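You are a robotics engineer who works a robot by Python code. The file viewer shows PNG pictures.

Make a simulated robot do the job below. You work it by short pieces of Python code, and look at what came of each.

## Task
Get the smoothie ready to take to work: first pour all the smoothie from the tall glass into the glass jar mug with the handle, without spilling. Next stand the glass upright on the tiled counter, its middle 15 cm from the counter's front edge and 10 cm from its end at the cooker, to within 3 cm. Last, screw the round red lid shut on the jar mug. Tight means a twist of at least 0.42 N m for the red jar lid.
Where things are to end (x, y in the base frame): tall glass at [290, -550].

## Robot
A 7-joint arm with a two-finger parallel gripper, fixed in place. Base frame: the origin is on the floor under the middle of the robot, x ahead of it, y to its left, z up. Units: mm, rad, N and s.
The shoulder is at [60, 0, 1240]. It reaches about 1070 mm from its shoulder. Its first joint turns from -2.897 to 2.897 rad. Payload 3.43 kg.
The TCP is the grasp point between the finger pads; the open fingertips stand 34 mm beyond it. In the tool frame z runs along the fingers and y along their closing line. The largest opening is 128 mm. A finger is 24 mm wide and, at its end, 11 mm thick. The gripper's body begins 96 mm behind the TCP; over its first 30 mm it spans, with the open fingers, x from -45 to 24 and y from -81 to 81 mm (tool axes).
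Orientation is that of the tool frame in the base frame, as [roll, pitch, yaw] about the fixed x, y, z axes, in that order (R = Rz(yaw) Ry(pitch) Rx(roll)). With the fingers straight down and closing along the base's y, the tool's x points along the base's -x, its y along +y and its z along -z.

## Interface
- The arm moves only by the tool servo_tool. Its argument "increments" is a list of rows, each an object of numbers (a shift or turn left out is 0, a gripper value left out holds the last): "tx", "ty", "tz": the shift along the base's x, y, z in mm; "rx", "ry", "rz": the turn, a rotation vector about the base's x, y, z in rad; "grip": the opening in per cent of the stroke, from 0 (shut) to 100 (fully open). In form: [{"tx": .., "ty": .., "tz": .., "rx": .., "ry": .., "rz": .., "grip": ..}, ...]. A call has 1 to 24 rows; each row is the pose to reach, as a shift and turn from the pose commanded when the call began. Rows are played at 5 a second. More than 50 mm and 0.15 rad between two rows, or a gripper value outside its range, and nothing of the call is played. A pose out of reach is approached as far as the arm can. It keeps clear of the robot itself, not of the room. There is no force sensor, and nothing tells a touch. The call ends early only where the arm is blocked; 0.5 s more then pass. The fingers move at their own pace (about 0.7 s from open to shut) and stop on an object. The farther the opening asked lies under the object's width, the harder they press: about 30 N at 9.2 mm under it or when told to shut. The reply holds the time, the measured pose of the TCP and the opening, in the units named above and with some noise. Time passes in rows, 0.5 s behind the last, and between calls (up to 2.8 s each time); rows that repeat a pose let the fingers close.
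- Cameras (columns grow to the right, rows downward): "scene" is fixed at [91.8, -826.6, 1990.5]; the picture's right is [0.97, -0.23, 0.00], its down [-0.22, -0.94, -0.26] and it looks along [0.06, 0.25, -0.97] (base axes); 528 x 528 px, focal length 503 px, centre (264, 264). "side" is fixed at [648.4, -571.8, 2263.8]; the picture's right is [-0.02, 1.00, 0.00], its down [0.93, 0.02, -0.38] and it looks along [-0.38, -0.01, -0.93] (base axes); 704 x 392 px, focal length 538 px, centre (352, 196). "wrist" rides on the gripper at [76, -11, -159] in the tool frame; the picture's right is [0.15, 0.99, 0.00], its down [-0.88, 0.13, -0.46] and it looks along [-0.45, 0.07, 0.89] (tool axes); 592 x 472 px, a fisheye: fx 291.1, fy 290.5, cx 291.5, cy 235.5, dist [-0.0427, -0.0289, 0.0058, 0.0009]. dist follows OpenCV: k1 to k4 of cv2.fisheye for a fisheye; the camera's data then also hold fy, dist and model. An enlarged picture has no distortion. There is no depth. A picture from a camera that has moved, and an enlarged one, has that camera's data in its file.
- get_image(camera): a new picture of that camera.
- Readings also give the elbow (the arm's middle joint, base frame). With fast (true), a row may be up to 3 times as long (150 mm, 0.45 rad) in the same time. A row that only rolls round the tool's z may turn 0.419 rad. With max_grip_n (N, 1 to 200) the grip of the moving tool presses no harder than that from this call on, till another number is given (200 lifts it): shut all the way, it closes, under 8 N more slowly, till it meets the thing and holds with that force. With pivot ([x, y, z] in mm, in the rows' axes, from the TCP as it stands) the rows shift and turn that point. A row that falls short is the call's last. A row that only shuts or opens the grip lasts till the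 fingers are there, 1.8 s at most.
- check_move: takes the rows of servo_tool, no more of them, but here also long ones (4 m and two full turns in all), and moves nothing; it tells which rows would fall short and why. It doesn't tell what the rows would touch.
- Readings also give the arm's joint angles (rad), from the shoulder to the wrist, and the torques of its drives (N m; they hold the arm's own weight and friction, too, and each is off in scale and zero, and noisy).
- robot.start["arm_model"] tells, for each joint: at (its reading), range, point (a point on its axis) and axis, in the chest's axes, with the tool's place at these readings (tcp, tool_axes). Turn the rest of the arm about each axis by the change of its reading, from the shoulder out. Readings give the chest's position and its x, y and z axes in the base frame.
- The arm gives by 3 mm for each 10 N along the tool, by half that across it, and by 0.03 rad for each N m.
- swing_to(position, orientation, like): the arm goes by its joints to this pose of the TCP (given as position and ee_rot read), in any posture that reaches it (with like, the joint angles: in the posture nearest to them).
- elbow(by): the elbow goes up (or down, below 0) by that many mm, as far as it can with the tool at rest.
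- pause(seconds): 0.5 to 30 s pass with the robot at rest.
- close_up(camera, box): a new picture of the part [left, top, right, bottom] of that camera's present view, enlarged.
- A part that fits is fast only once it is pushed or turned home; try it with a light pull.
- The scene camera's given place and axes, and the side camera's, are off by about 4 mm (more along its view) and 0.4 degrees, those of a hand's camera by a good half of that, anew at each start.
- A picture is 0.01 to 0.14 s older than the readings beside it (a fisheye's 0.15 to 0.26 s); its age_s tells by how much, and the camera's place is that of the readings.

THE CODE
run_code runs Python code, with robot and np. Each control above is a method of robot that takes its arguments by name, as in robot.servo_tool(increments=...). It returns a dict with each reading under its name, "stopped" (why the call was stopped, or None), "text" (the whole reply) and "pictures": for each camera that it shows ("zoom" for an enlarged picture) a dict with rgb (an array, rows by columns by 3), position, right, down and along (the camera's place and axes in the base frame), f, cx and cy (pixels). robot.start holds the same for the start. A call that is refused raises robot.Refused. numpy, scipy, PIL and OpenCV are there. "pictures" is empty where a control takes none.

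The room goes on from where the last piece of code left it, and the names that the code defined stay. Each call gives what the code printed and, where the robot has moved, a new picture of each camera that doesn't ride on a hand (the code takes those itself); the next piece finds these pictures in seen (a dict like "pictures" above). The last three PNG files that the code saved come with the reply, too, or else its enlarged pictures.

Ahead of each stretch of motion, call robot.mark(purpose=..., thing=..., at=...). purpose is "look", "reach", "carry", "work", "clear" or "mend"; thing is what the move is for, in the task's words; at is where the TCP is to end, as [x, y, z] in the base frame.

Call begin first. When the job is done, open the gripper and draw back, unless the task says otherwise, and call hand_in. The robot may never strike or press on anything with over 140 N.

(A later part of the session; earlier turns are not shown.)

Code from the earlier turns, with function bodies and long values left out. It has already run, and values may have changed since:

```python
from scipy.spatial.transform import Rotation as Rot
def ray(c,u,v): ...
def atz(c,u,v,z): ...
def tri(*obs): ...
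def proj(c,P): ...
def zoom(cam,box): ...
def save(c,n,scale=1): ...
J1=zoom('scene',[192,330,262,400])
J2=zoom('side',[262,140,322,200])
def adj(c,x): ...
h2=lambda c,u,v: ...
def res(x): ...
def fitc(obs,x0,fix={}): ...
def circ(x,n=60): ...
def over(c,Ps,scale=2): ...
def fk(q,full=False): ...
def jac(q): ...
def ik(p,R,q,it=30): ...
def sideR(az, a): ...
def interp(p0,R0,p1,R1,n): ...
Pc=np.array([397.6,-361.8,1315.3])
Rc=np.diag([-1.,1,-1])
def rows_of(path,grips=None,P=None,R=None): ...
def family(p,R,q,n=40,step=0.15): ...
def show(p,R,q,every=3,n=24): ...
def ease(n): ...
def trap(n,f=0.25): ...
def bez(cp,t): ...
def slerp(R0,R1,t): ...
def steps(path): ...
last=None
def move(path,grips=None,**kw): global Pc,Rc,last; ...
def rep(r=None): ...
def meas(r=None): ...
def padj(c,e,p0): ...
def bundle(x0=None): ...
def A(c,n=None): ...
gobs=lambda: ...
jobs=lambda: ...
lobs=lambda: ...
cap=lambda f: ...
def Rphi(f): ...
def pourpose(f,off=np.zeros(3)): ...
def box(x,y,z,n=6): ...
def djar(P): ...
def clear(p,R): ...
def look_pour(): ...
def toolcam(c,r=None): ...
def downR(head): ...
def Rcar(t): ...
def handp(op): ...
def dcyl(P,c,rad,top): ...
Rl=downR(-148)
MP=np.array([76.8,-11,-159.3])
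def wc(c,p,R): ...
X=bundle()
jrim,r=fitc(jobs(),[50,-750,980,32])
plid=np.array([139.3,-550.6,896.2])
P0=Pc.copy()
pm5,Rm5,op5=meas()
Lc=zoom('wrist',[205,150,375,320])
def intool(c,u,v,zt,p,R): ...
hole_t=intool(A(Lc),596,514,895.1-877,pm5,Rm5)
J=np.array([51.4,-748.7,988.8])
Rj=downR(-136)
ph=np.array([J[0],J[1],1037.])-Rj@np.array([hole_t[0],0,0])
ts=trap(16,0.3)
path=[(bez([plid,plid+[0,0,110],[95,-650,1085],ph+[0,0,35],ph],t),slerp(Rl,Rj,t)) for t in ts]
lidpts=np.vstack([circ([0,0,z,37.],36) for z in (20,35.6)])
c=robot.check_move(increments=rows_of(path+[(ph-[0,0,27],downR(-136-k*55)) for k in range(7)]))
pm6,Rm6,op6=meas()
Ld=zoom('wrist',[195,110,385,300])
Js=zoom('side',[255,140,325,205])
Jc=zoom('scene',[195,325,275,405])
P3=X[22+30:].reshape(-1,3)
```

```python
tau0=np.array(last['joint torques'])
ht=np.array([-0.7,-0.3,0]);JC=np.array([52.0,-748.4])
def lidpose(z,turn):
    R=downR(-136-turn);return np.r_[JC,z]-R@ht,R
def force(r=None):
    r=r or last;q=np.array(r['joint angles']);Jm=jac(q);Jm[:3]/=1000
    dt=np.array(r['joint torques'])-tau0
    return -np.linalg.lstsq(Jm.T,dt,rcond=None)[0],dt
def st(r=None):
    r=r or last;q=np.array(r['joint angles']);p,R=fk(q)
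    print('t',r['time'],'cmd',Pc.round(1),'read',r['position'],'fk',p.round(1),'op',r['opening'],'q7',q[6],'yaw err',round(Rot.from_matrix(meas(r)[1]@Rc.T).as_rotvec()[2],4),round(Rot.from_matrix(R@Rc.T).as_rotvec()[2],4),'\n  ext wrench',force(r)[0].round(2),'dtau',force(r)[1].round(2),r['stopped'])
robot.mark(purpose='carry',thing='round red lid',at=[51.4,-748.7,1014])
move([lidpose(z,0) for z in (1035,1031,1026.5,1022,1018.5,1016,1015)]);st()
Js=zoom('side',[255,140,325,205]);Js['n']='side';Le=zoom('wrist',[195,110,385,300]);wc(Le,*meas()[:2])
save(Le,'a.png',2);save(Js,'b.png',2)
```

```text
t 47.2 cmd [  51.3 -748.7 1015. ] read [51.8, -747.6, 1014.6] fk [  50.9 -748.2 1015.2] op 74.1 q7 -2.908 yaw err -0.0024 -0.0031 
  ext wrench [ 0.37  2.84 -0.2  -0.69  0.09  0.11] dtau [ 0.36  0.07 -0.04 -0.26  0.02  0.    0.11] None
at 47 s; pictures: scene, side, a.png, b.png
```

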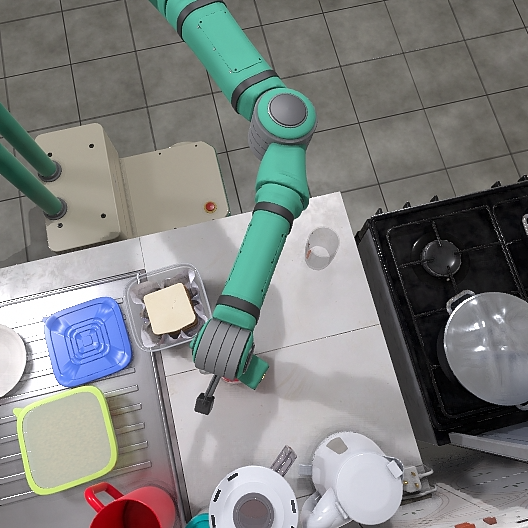

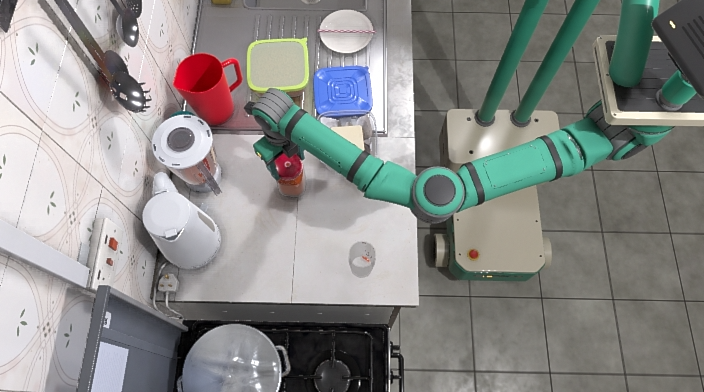

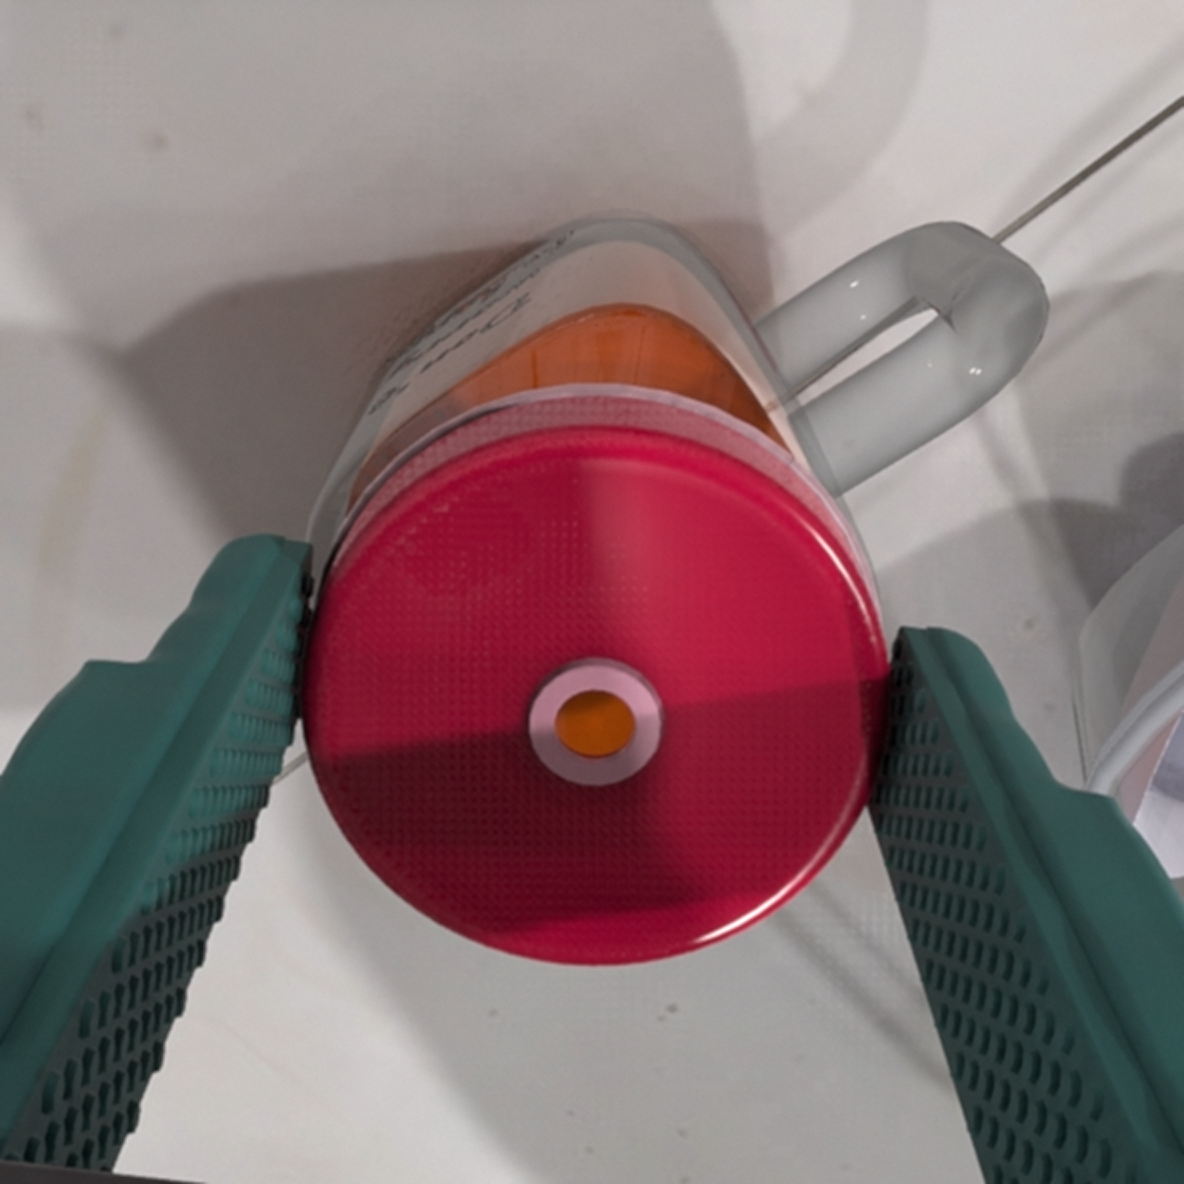

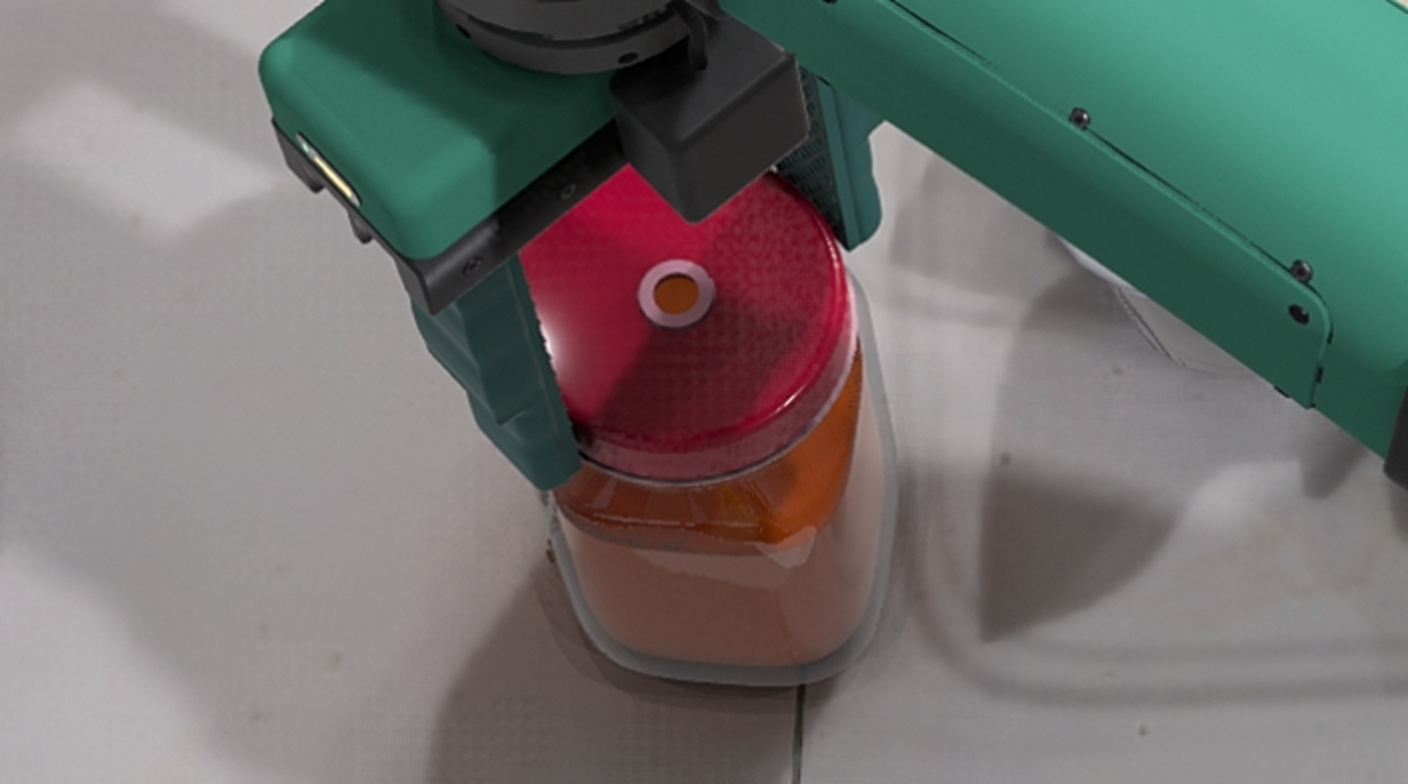

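```python
tau0=(tau0+np.array(last['joint torques']))/2
print(atz(A(Js),676/2,293/2,997))
robot.mark(purpose='work',thing='round red lid on the jar mug',at=[51.4,-748.7,1010])
move([lidpose(z,0) for z in (1013,1010.5,1009)]);st()
Js=zoom('side',[255,140,325,205]);Js['n']='side';Le=zoom('wrist',[195,110,385,300]);wc(Le,*meas()[:2])
save(Le,'a.png',2);save(Js,'b.png',2)
```

```text
[  50.996 -748.801  997.   ]
t 47.9 cmd [  51.3 -748.7 1009. ] read [51.0, -749.8, 1012.5] fk [  50.2 -748.  1011.5] op 74.1 q7 -2.908 yaw err -0.0024 -0.0038 
  ext wrench [-0.09 -1.03  5.72  0.57 -0.48  0.03] dtau [ 0.01 -3.94  0.98 -0.1   0.24  0.22  0.06] None
at 48 s; pictures: scene, side, a.png, b.png
```

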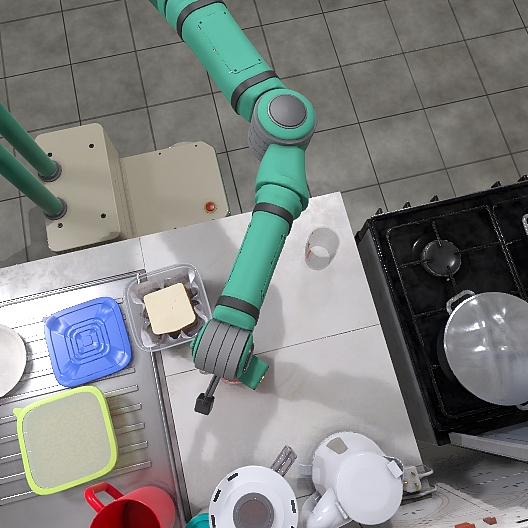

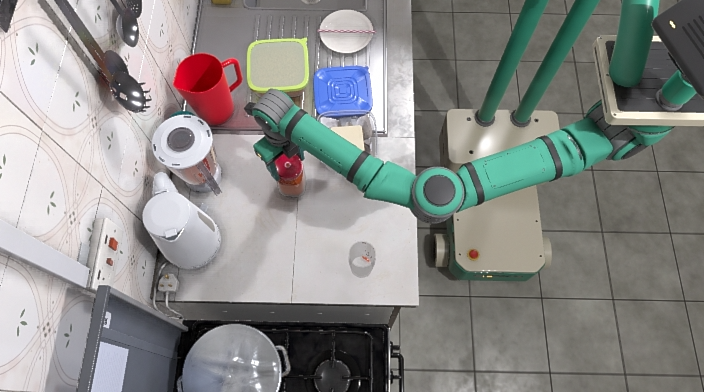

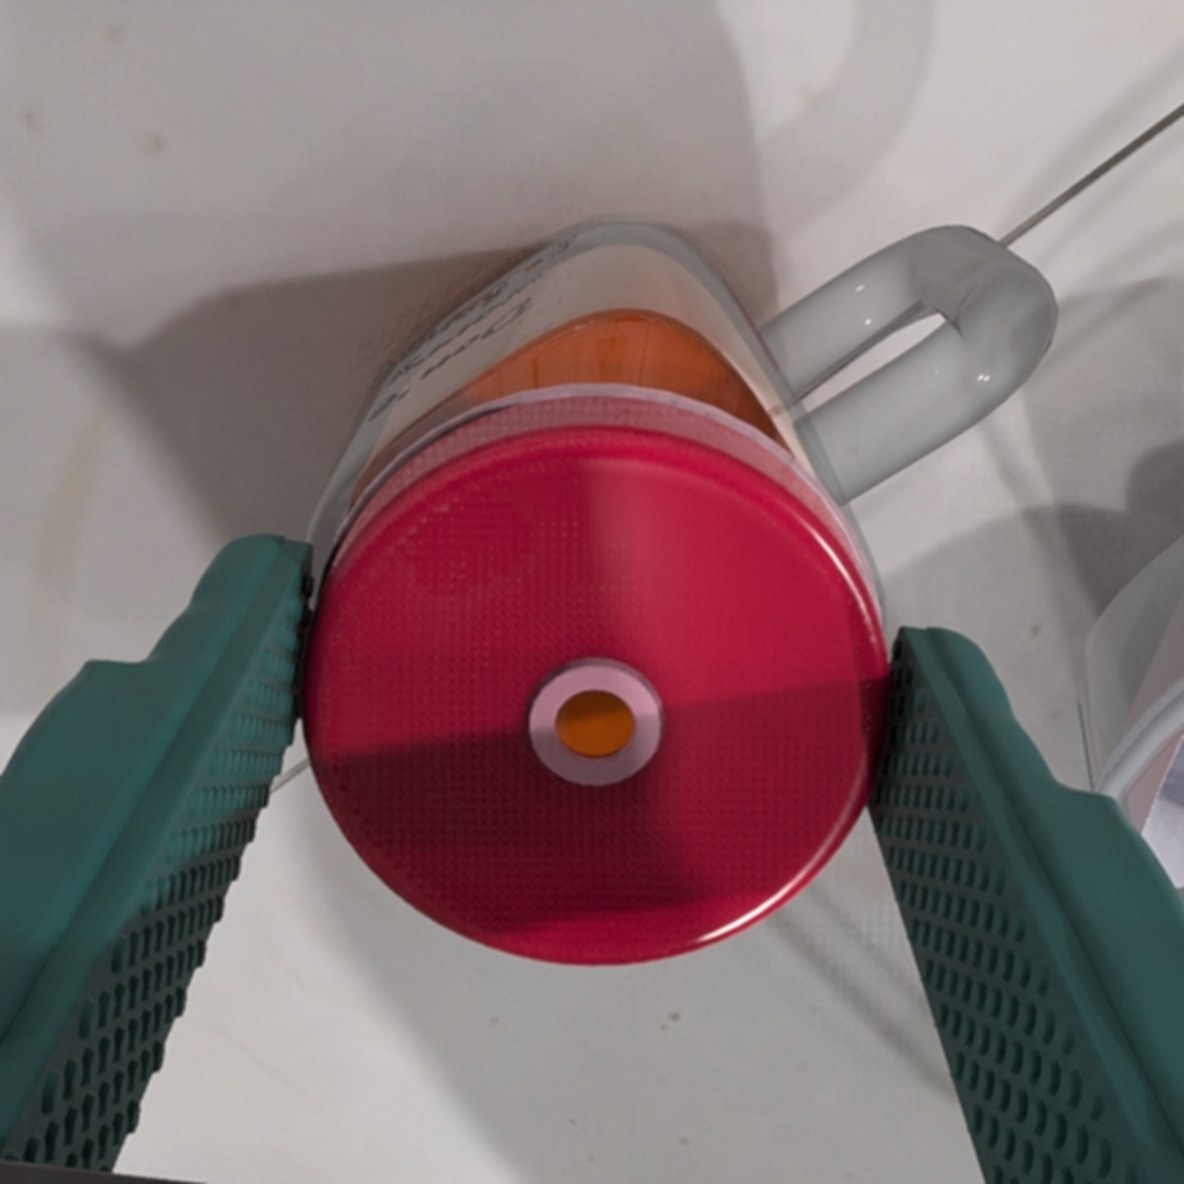

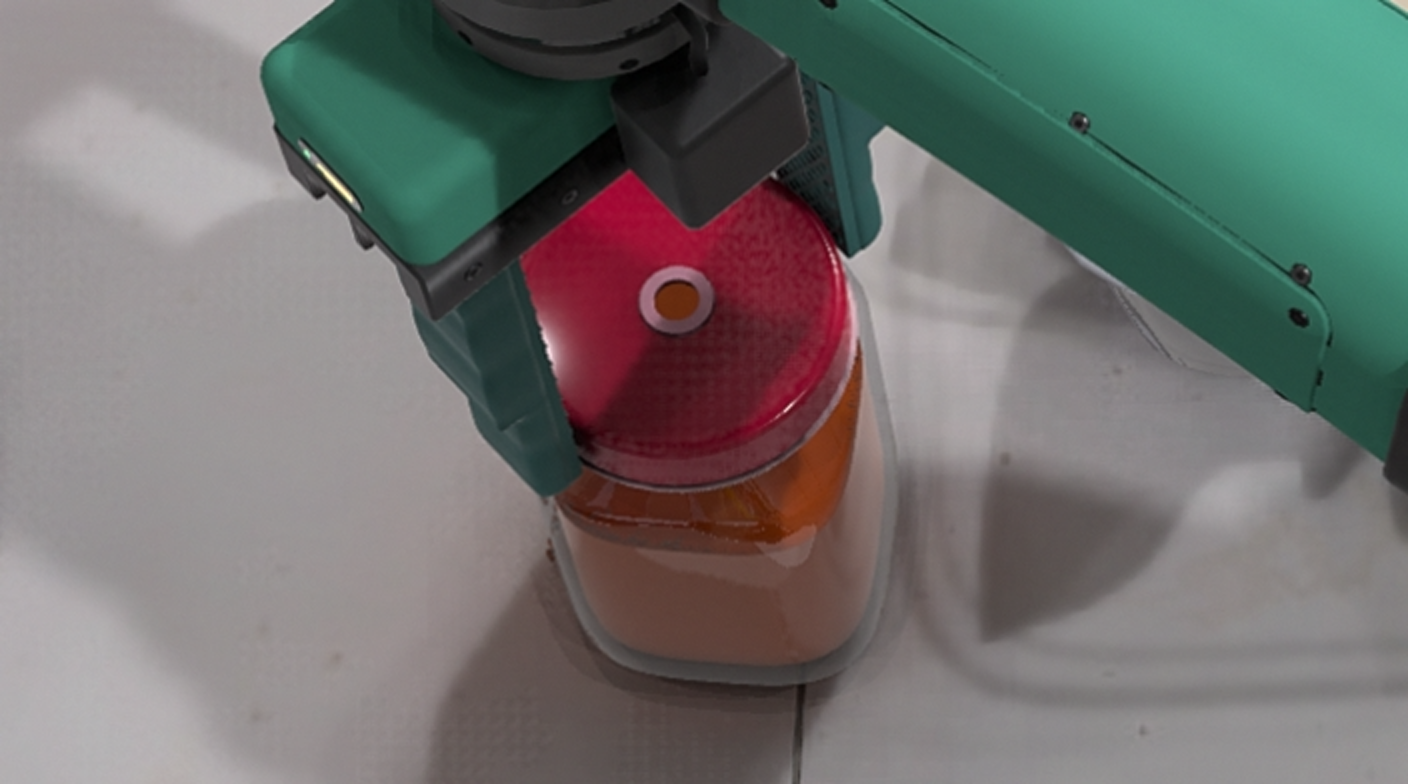

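```python
robot.mark(purpose='work',thing='round red lid on the jar mug',at=[51.4,-748.7,1008])
turn=0
tt=trap(24,0.1)
path=[lidpose(1009-4.5*t,175*t) for t in tt];print(steps(path))
move(path);turn=175;st()
def look():
    Js=zoom('side',[255,135,335,205]);Js['n']='side';Le=zoom('wrist',[175,100,415,340]);wc(Le,*meas()[:2])
    save(Le,'a.png',2);save(Js,'b.png',2);return Js,Le
Js,Le=look()
```

```text
(np.float64(0.2), 0.141)
t 53.0 cmd [  52.7 -748.1 1004.5] read [51.9, -747.0, 1008.9] fk [  51.9 -747.6 1010.2] op 74.1 q7 0.138 yaw err 0.0038 0.0041 
  ext wrench [-0.72 -0.9  11.51  0.66 -0.01  0.12] dtau [-0.41 -7.08  4.04 -0.31  0.36  0.28  0.12] None
at 53 s; pictures: scene, side, a.png, b.png
```

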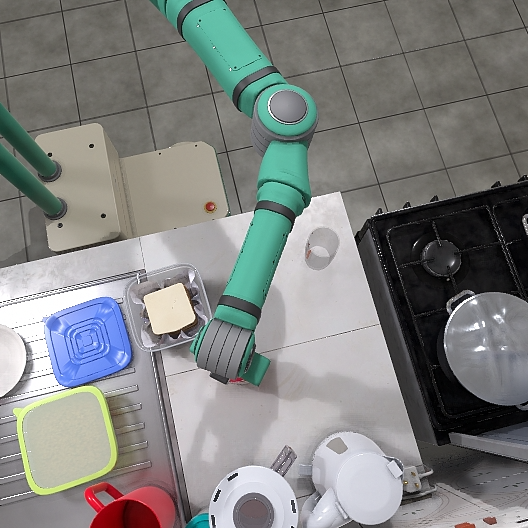

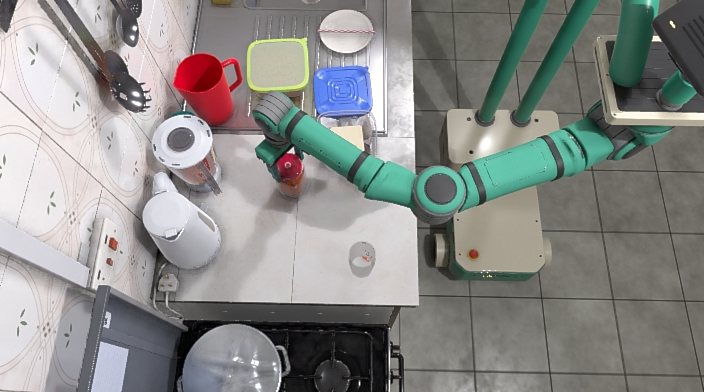

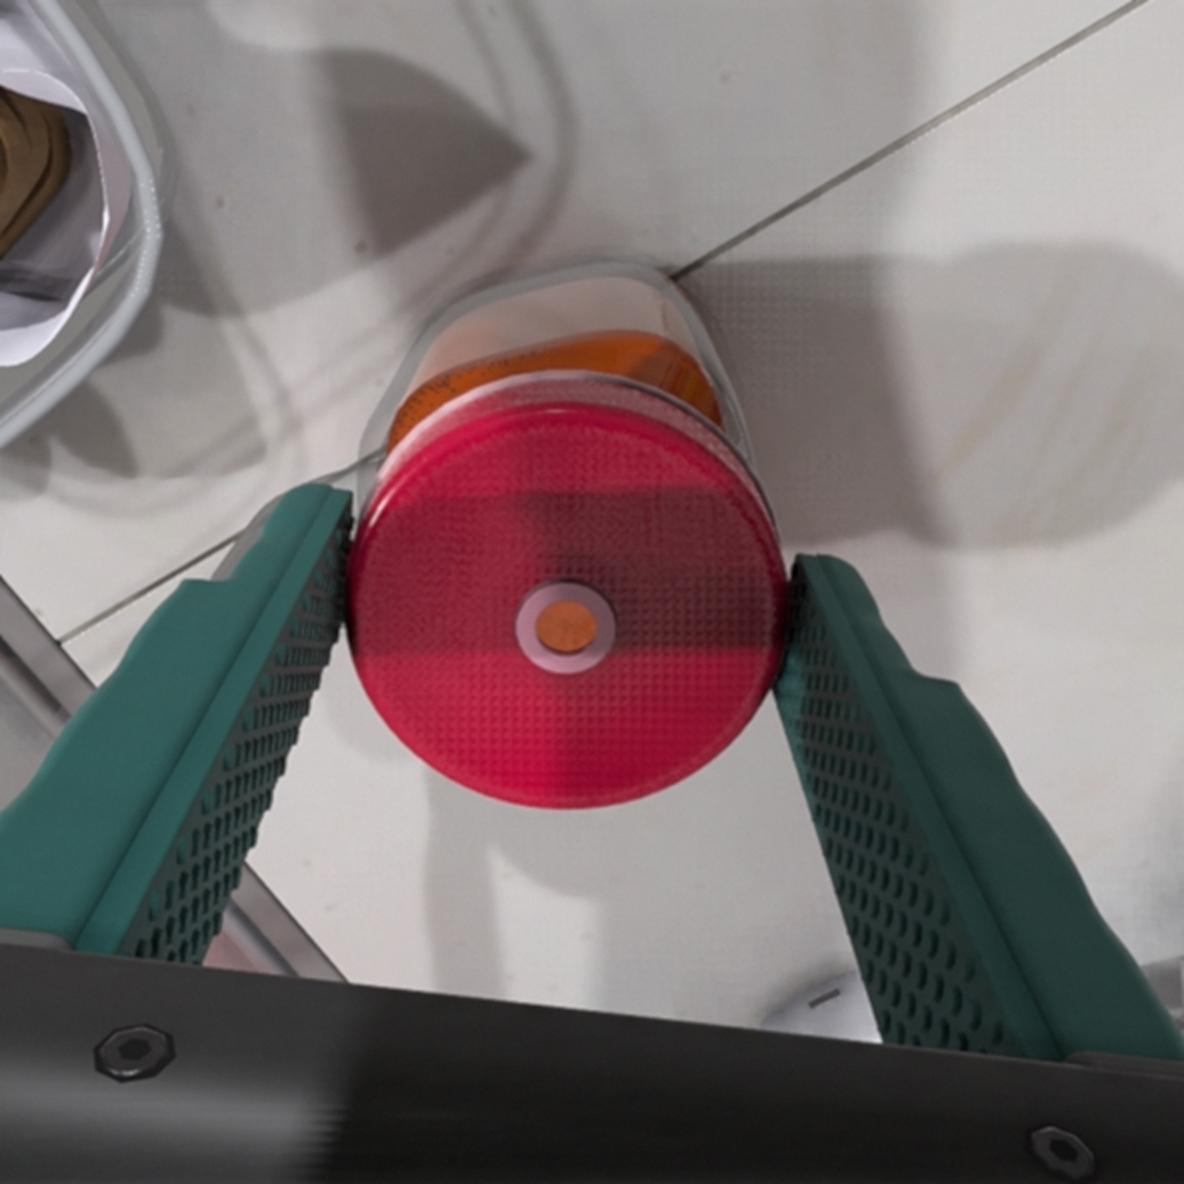

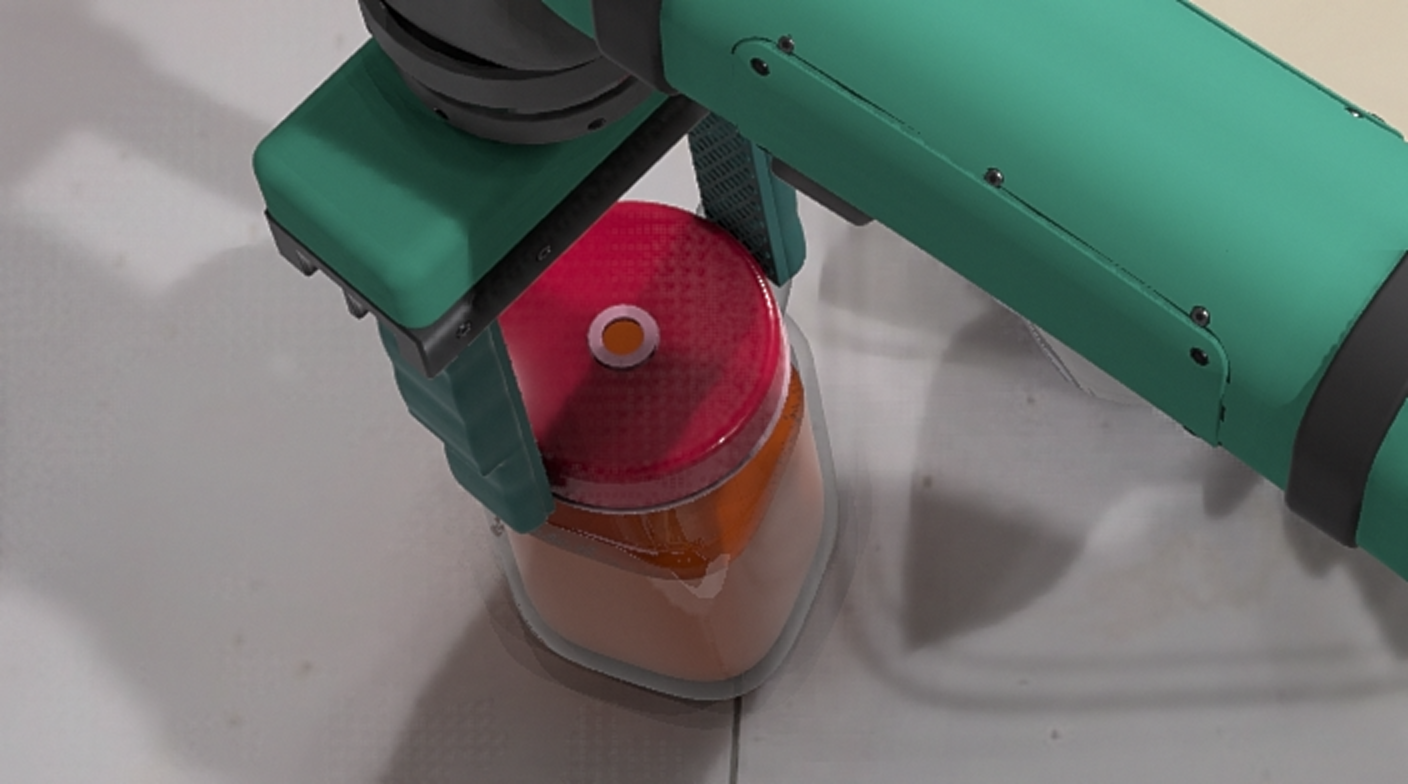

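```python
g=robot.get_image(camera='side');print({k:v for k,v in g.items() if k!='pictures'})
g=robot.get_image(camera='side');print({k:v for k,v in g.items() if k!='pictures'})
# jar outline model: rounded square, fitted on the first pictures
def sq(c,ang,z,hw,n=80,pw=4.0):
    a=np.linspace(0,2*np.pi,n,endpoint=False);r=hw/(np.abs(np.cos(a))**pw+np.abs(np.sin(a))**pw)**(1/pw)
    a=a+np.radians(ang);return np.stack([c[0]+r*np.cos(a),c[1]+r*np.sin(a),z+0*a],1)
J0=zoom('side',[262,140,322,200]);J0['n']='side'
Jw=zoom('wrist',[215,110,365,260]);wc(Jw,*meas()[:2])
save(over(A(J2),[sq(J,0,868,34),sq(J,0,910,36)]),'a.png');save(over(A(J0),[sq(J,-18,868,34)]),'b.png');save(over(A(Jw),[sq(J,-18,868,34)]),'c.png')
```

```text
{'stopped': None, 'text': 'taken', 'taken': ''}
{'stopped': None, 'text': 'taken', 'taken': ''}
at 53 s; pictures: a.png, b.png, c.png
```

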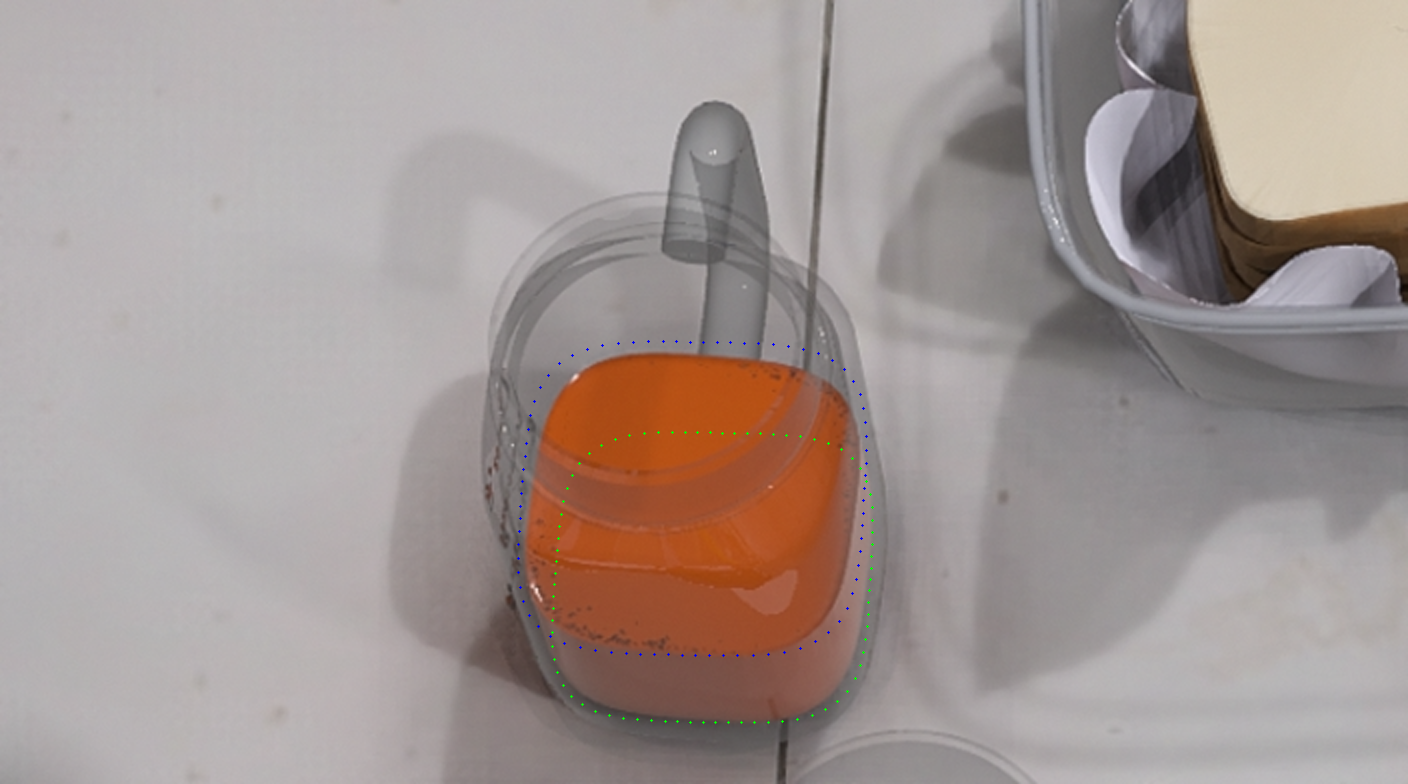

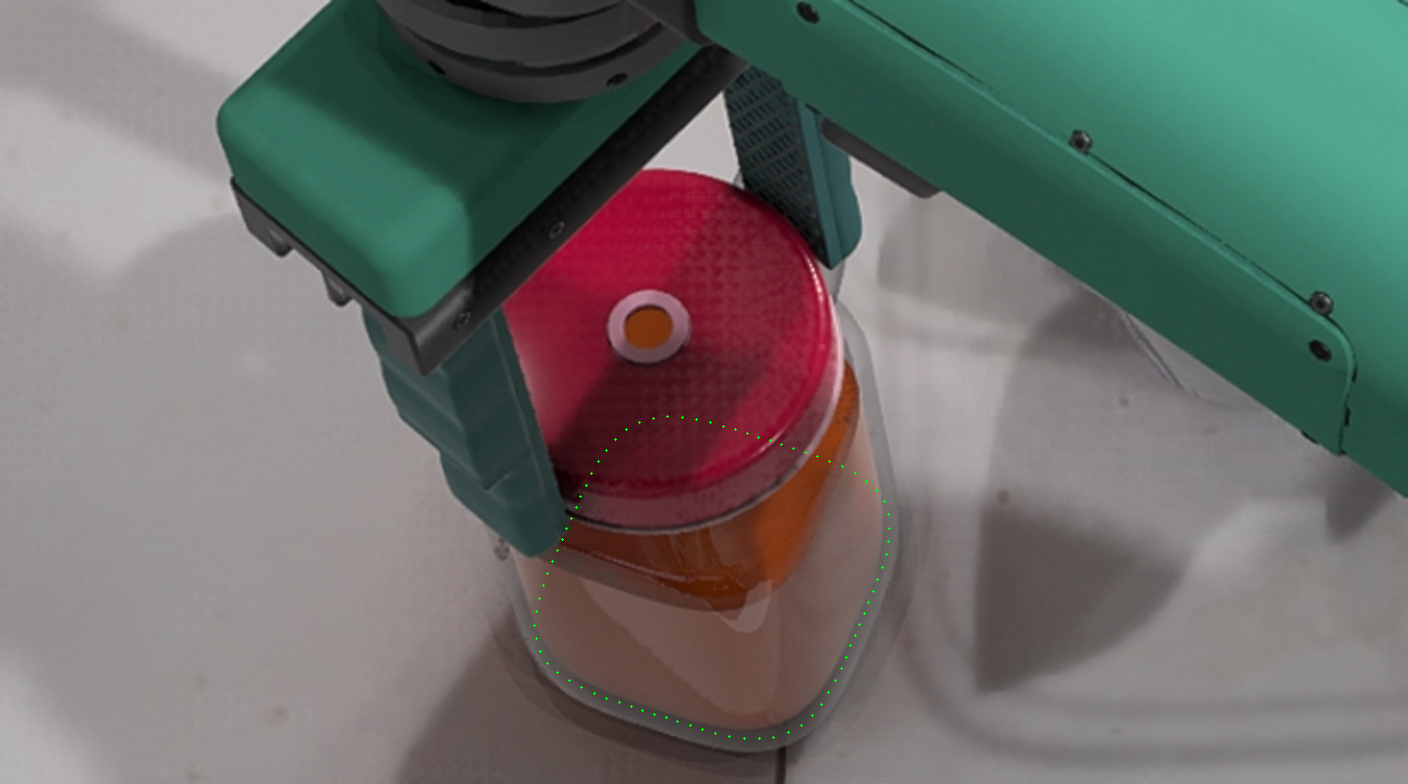

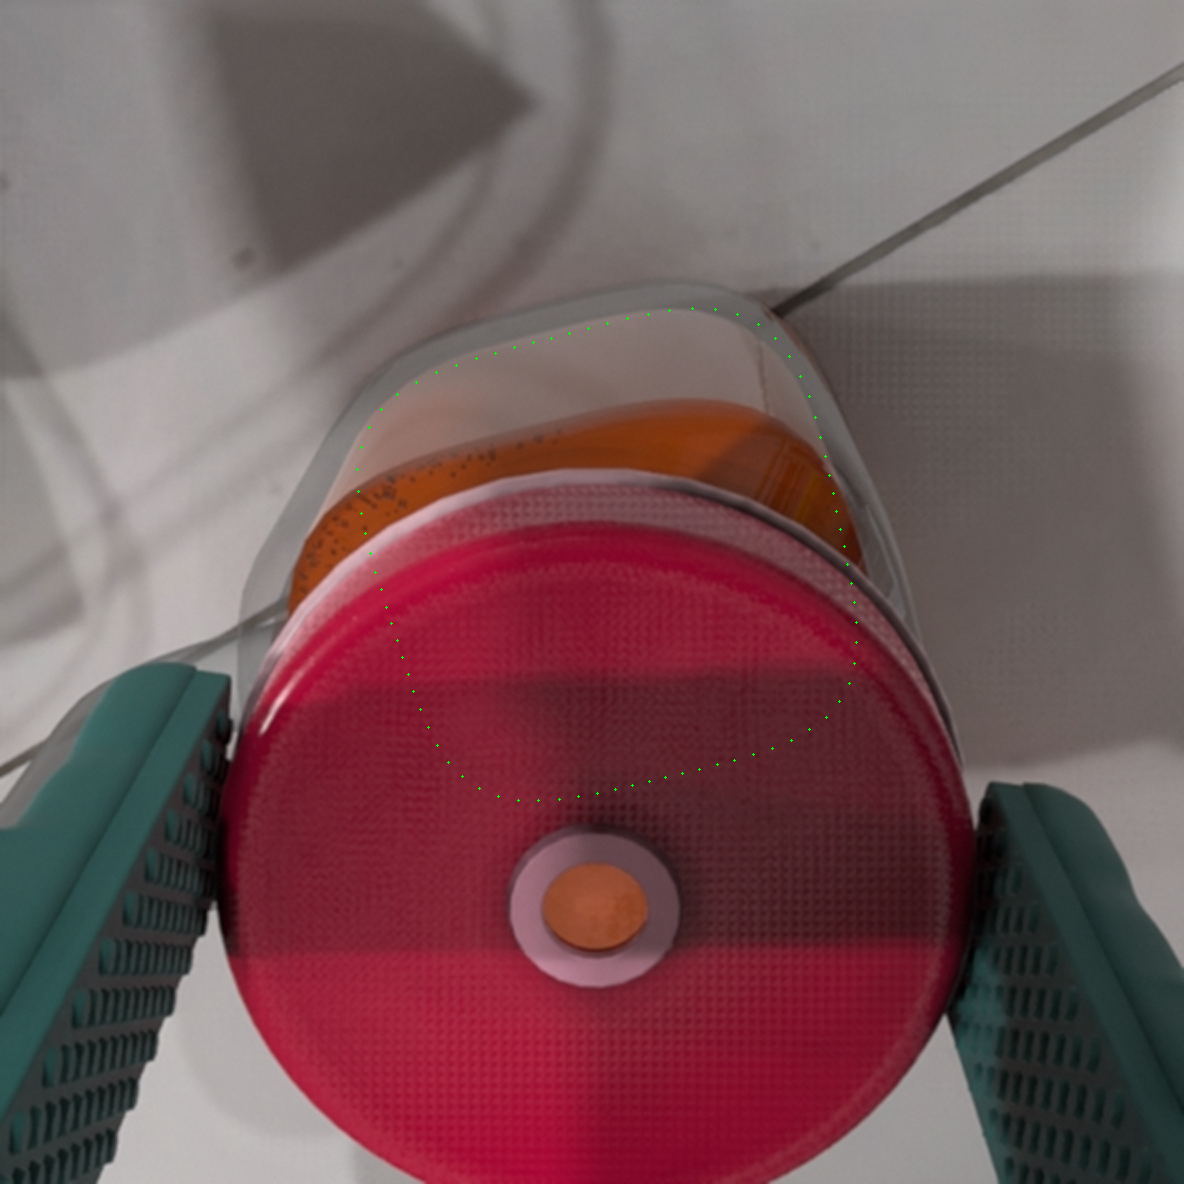

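```python
robot.mark(purpose='work',thing='round red lid on the jar mug',at=[51.4,-748.7,1009])
move([lidpose(z,t) for z,t in ((1002.5,175),(1000,175),(999,176),(999,179),(999,182.5),(999,185))]);turn=185;st()
def look2(ang):
    J0=zoom('side',[262,140,322,200]);J0['n']='side'
    Jw=zoom('wrist',[215,110,365,260]);wc(Jw,*meas()[:2])
    save(over(A(J0),[sq(J,ang,868,34)]),'b.png');save(over(A(Jw),[sq(J,ang,868,34)]),'c.png');return J0,Jw
V2=look2(-18)
```

```text
t 54.6 cmd [  52.7 -748.2  999. ] read [52.0, -748.7, 1009.3] fk [  52.3 -748.9 1009.9] op 74.2 q7 0.305 yaw err 0.0093 0.0107 
  ext wrench [ 0.01  1.6  27.07 -0.99 -0.39  0.45] dtau [  0.47 -18.8    9.15  -0.7   -0.23  -0.6    0.46] None
at 55 s; pictures: scene, side, b.png, c.png
```

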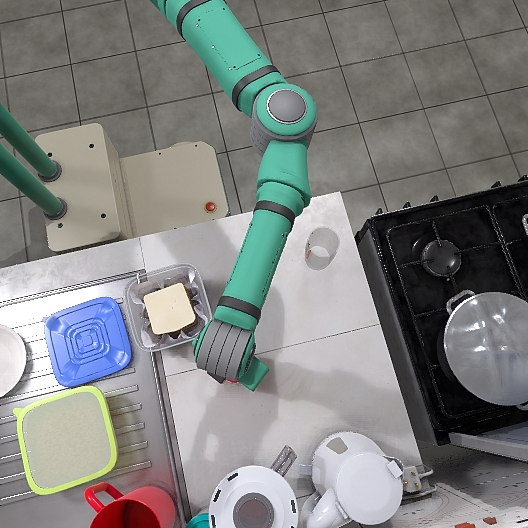

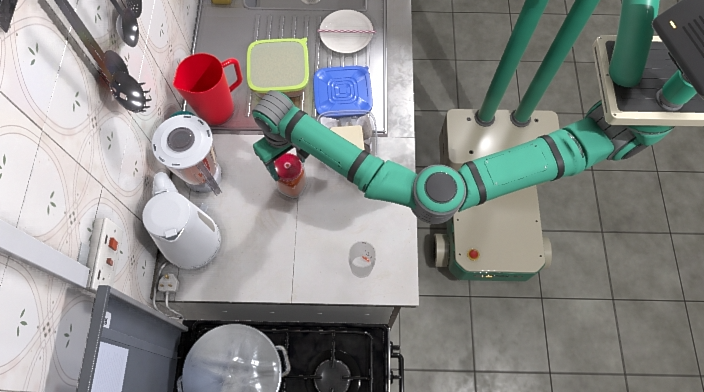

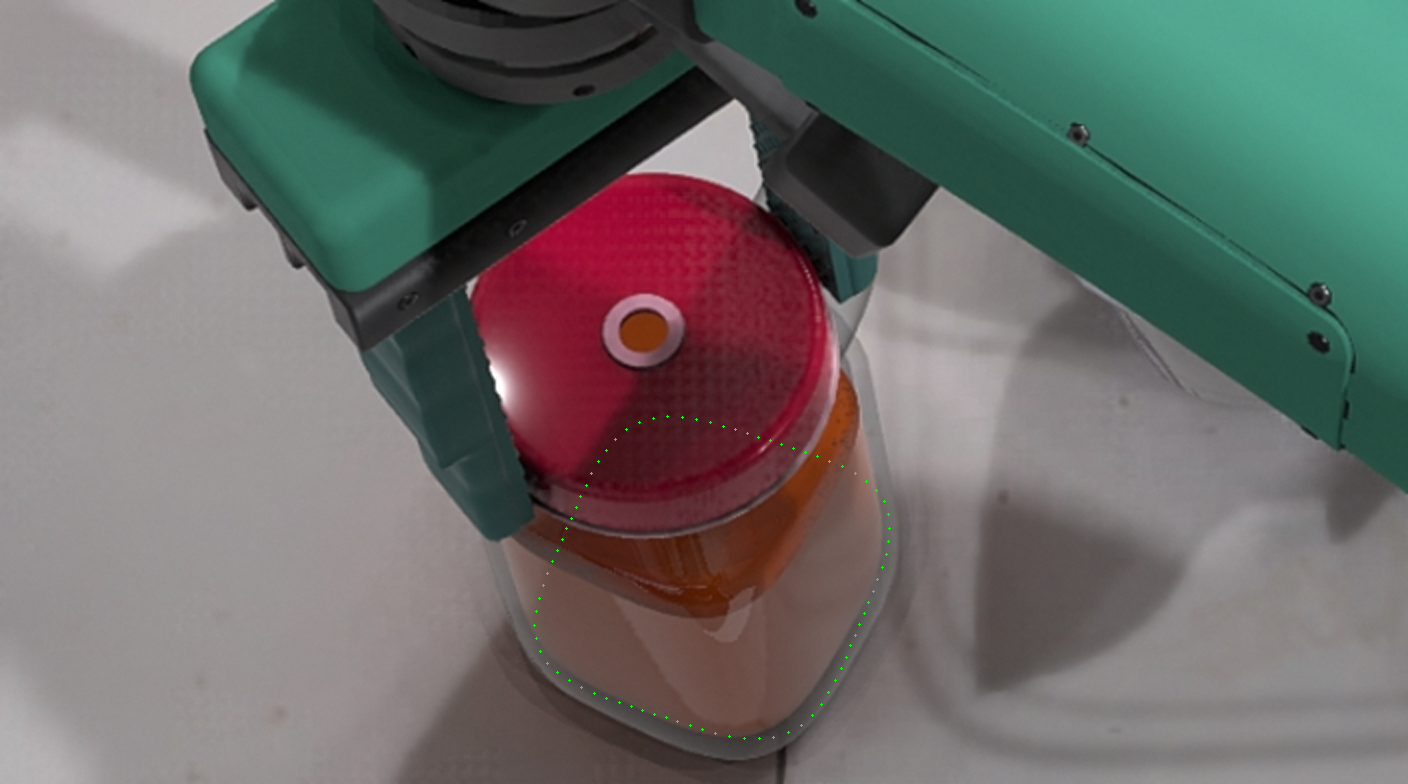

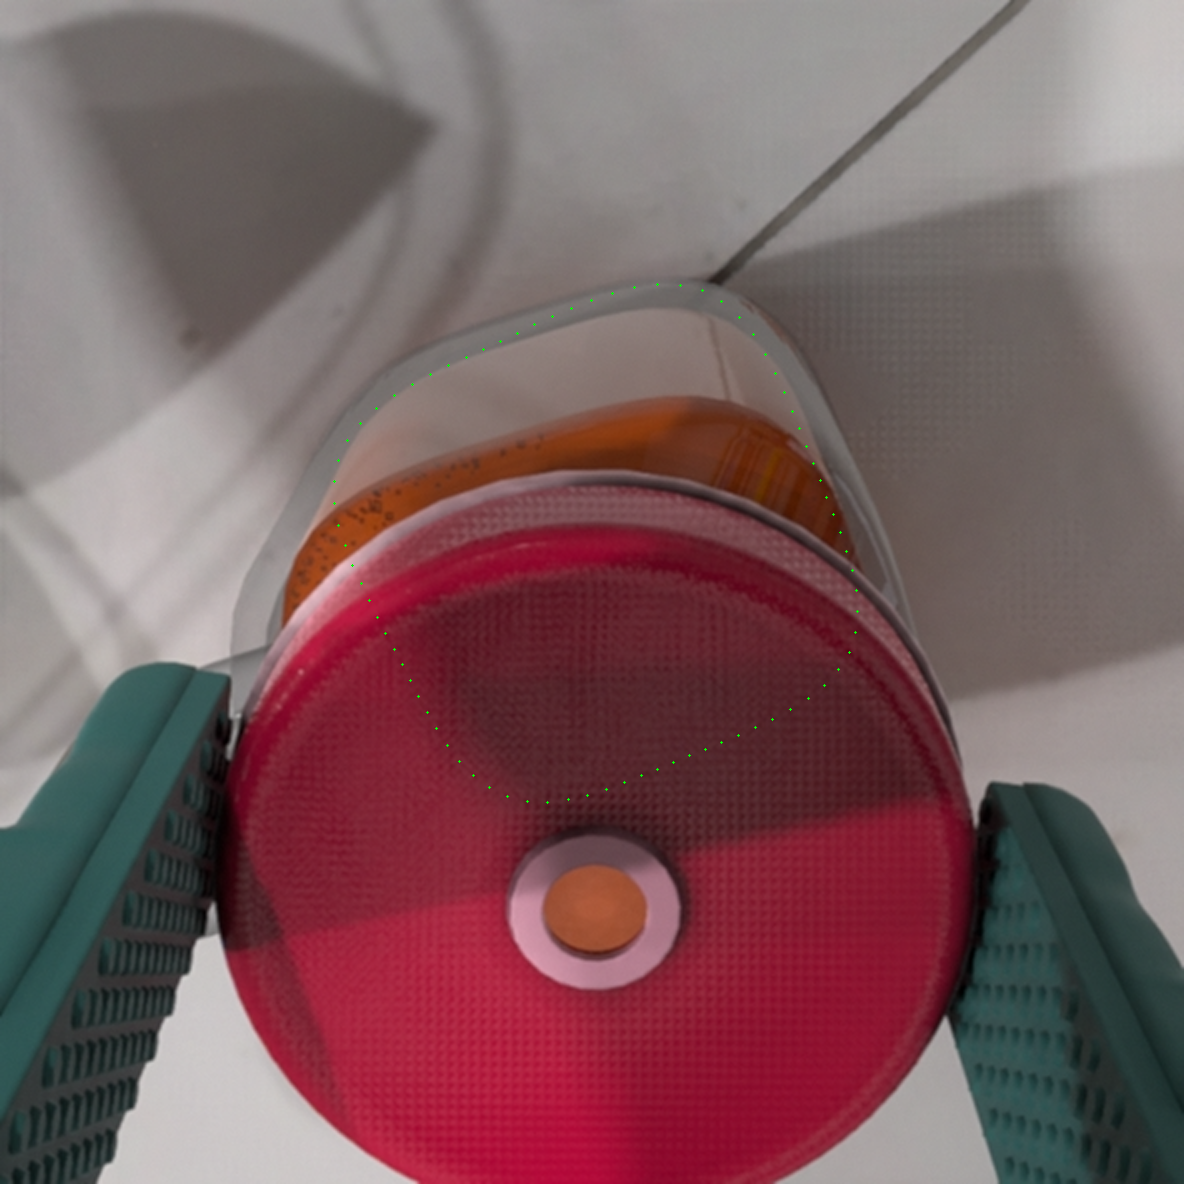

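```python
robot.mark(purpose='work',thing='round red lid on the jar mug',at=[51.4,-748.7,1009])
move([lidpose(z,t) for z,t in ((996.5,185),(994,185),(993,185.5),(993,187.3),(993,189.2),(993,191))]);turn=191;st()
V3=look2(-25)
```

```text
t 56.1 cmd [  52.8 -748.3  993. ] read [52.7, -749.2, 1004.3] fk [  52.7 -748.7 1004.1] op 74.2 q7 0.414 yaw err 0.011 0.0108 
  ext wrench [-0.17  1.51 31.8  -0.41 -0.67  0.56] dtau [  0.45 -21.62  10.18  -0.82   0.02  -0.06   0.58] None
at 56 s; pictures: scene, side, b.png, c.png
```

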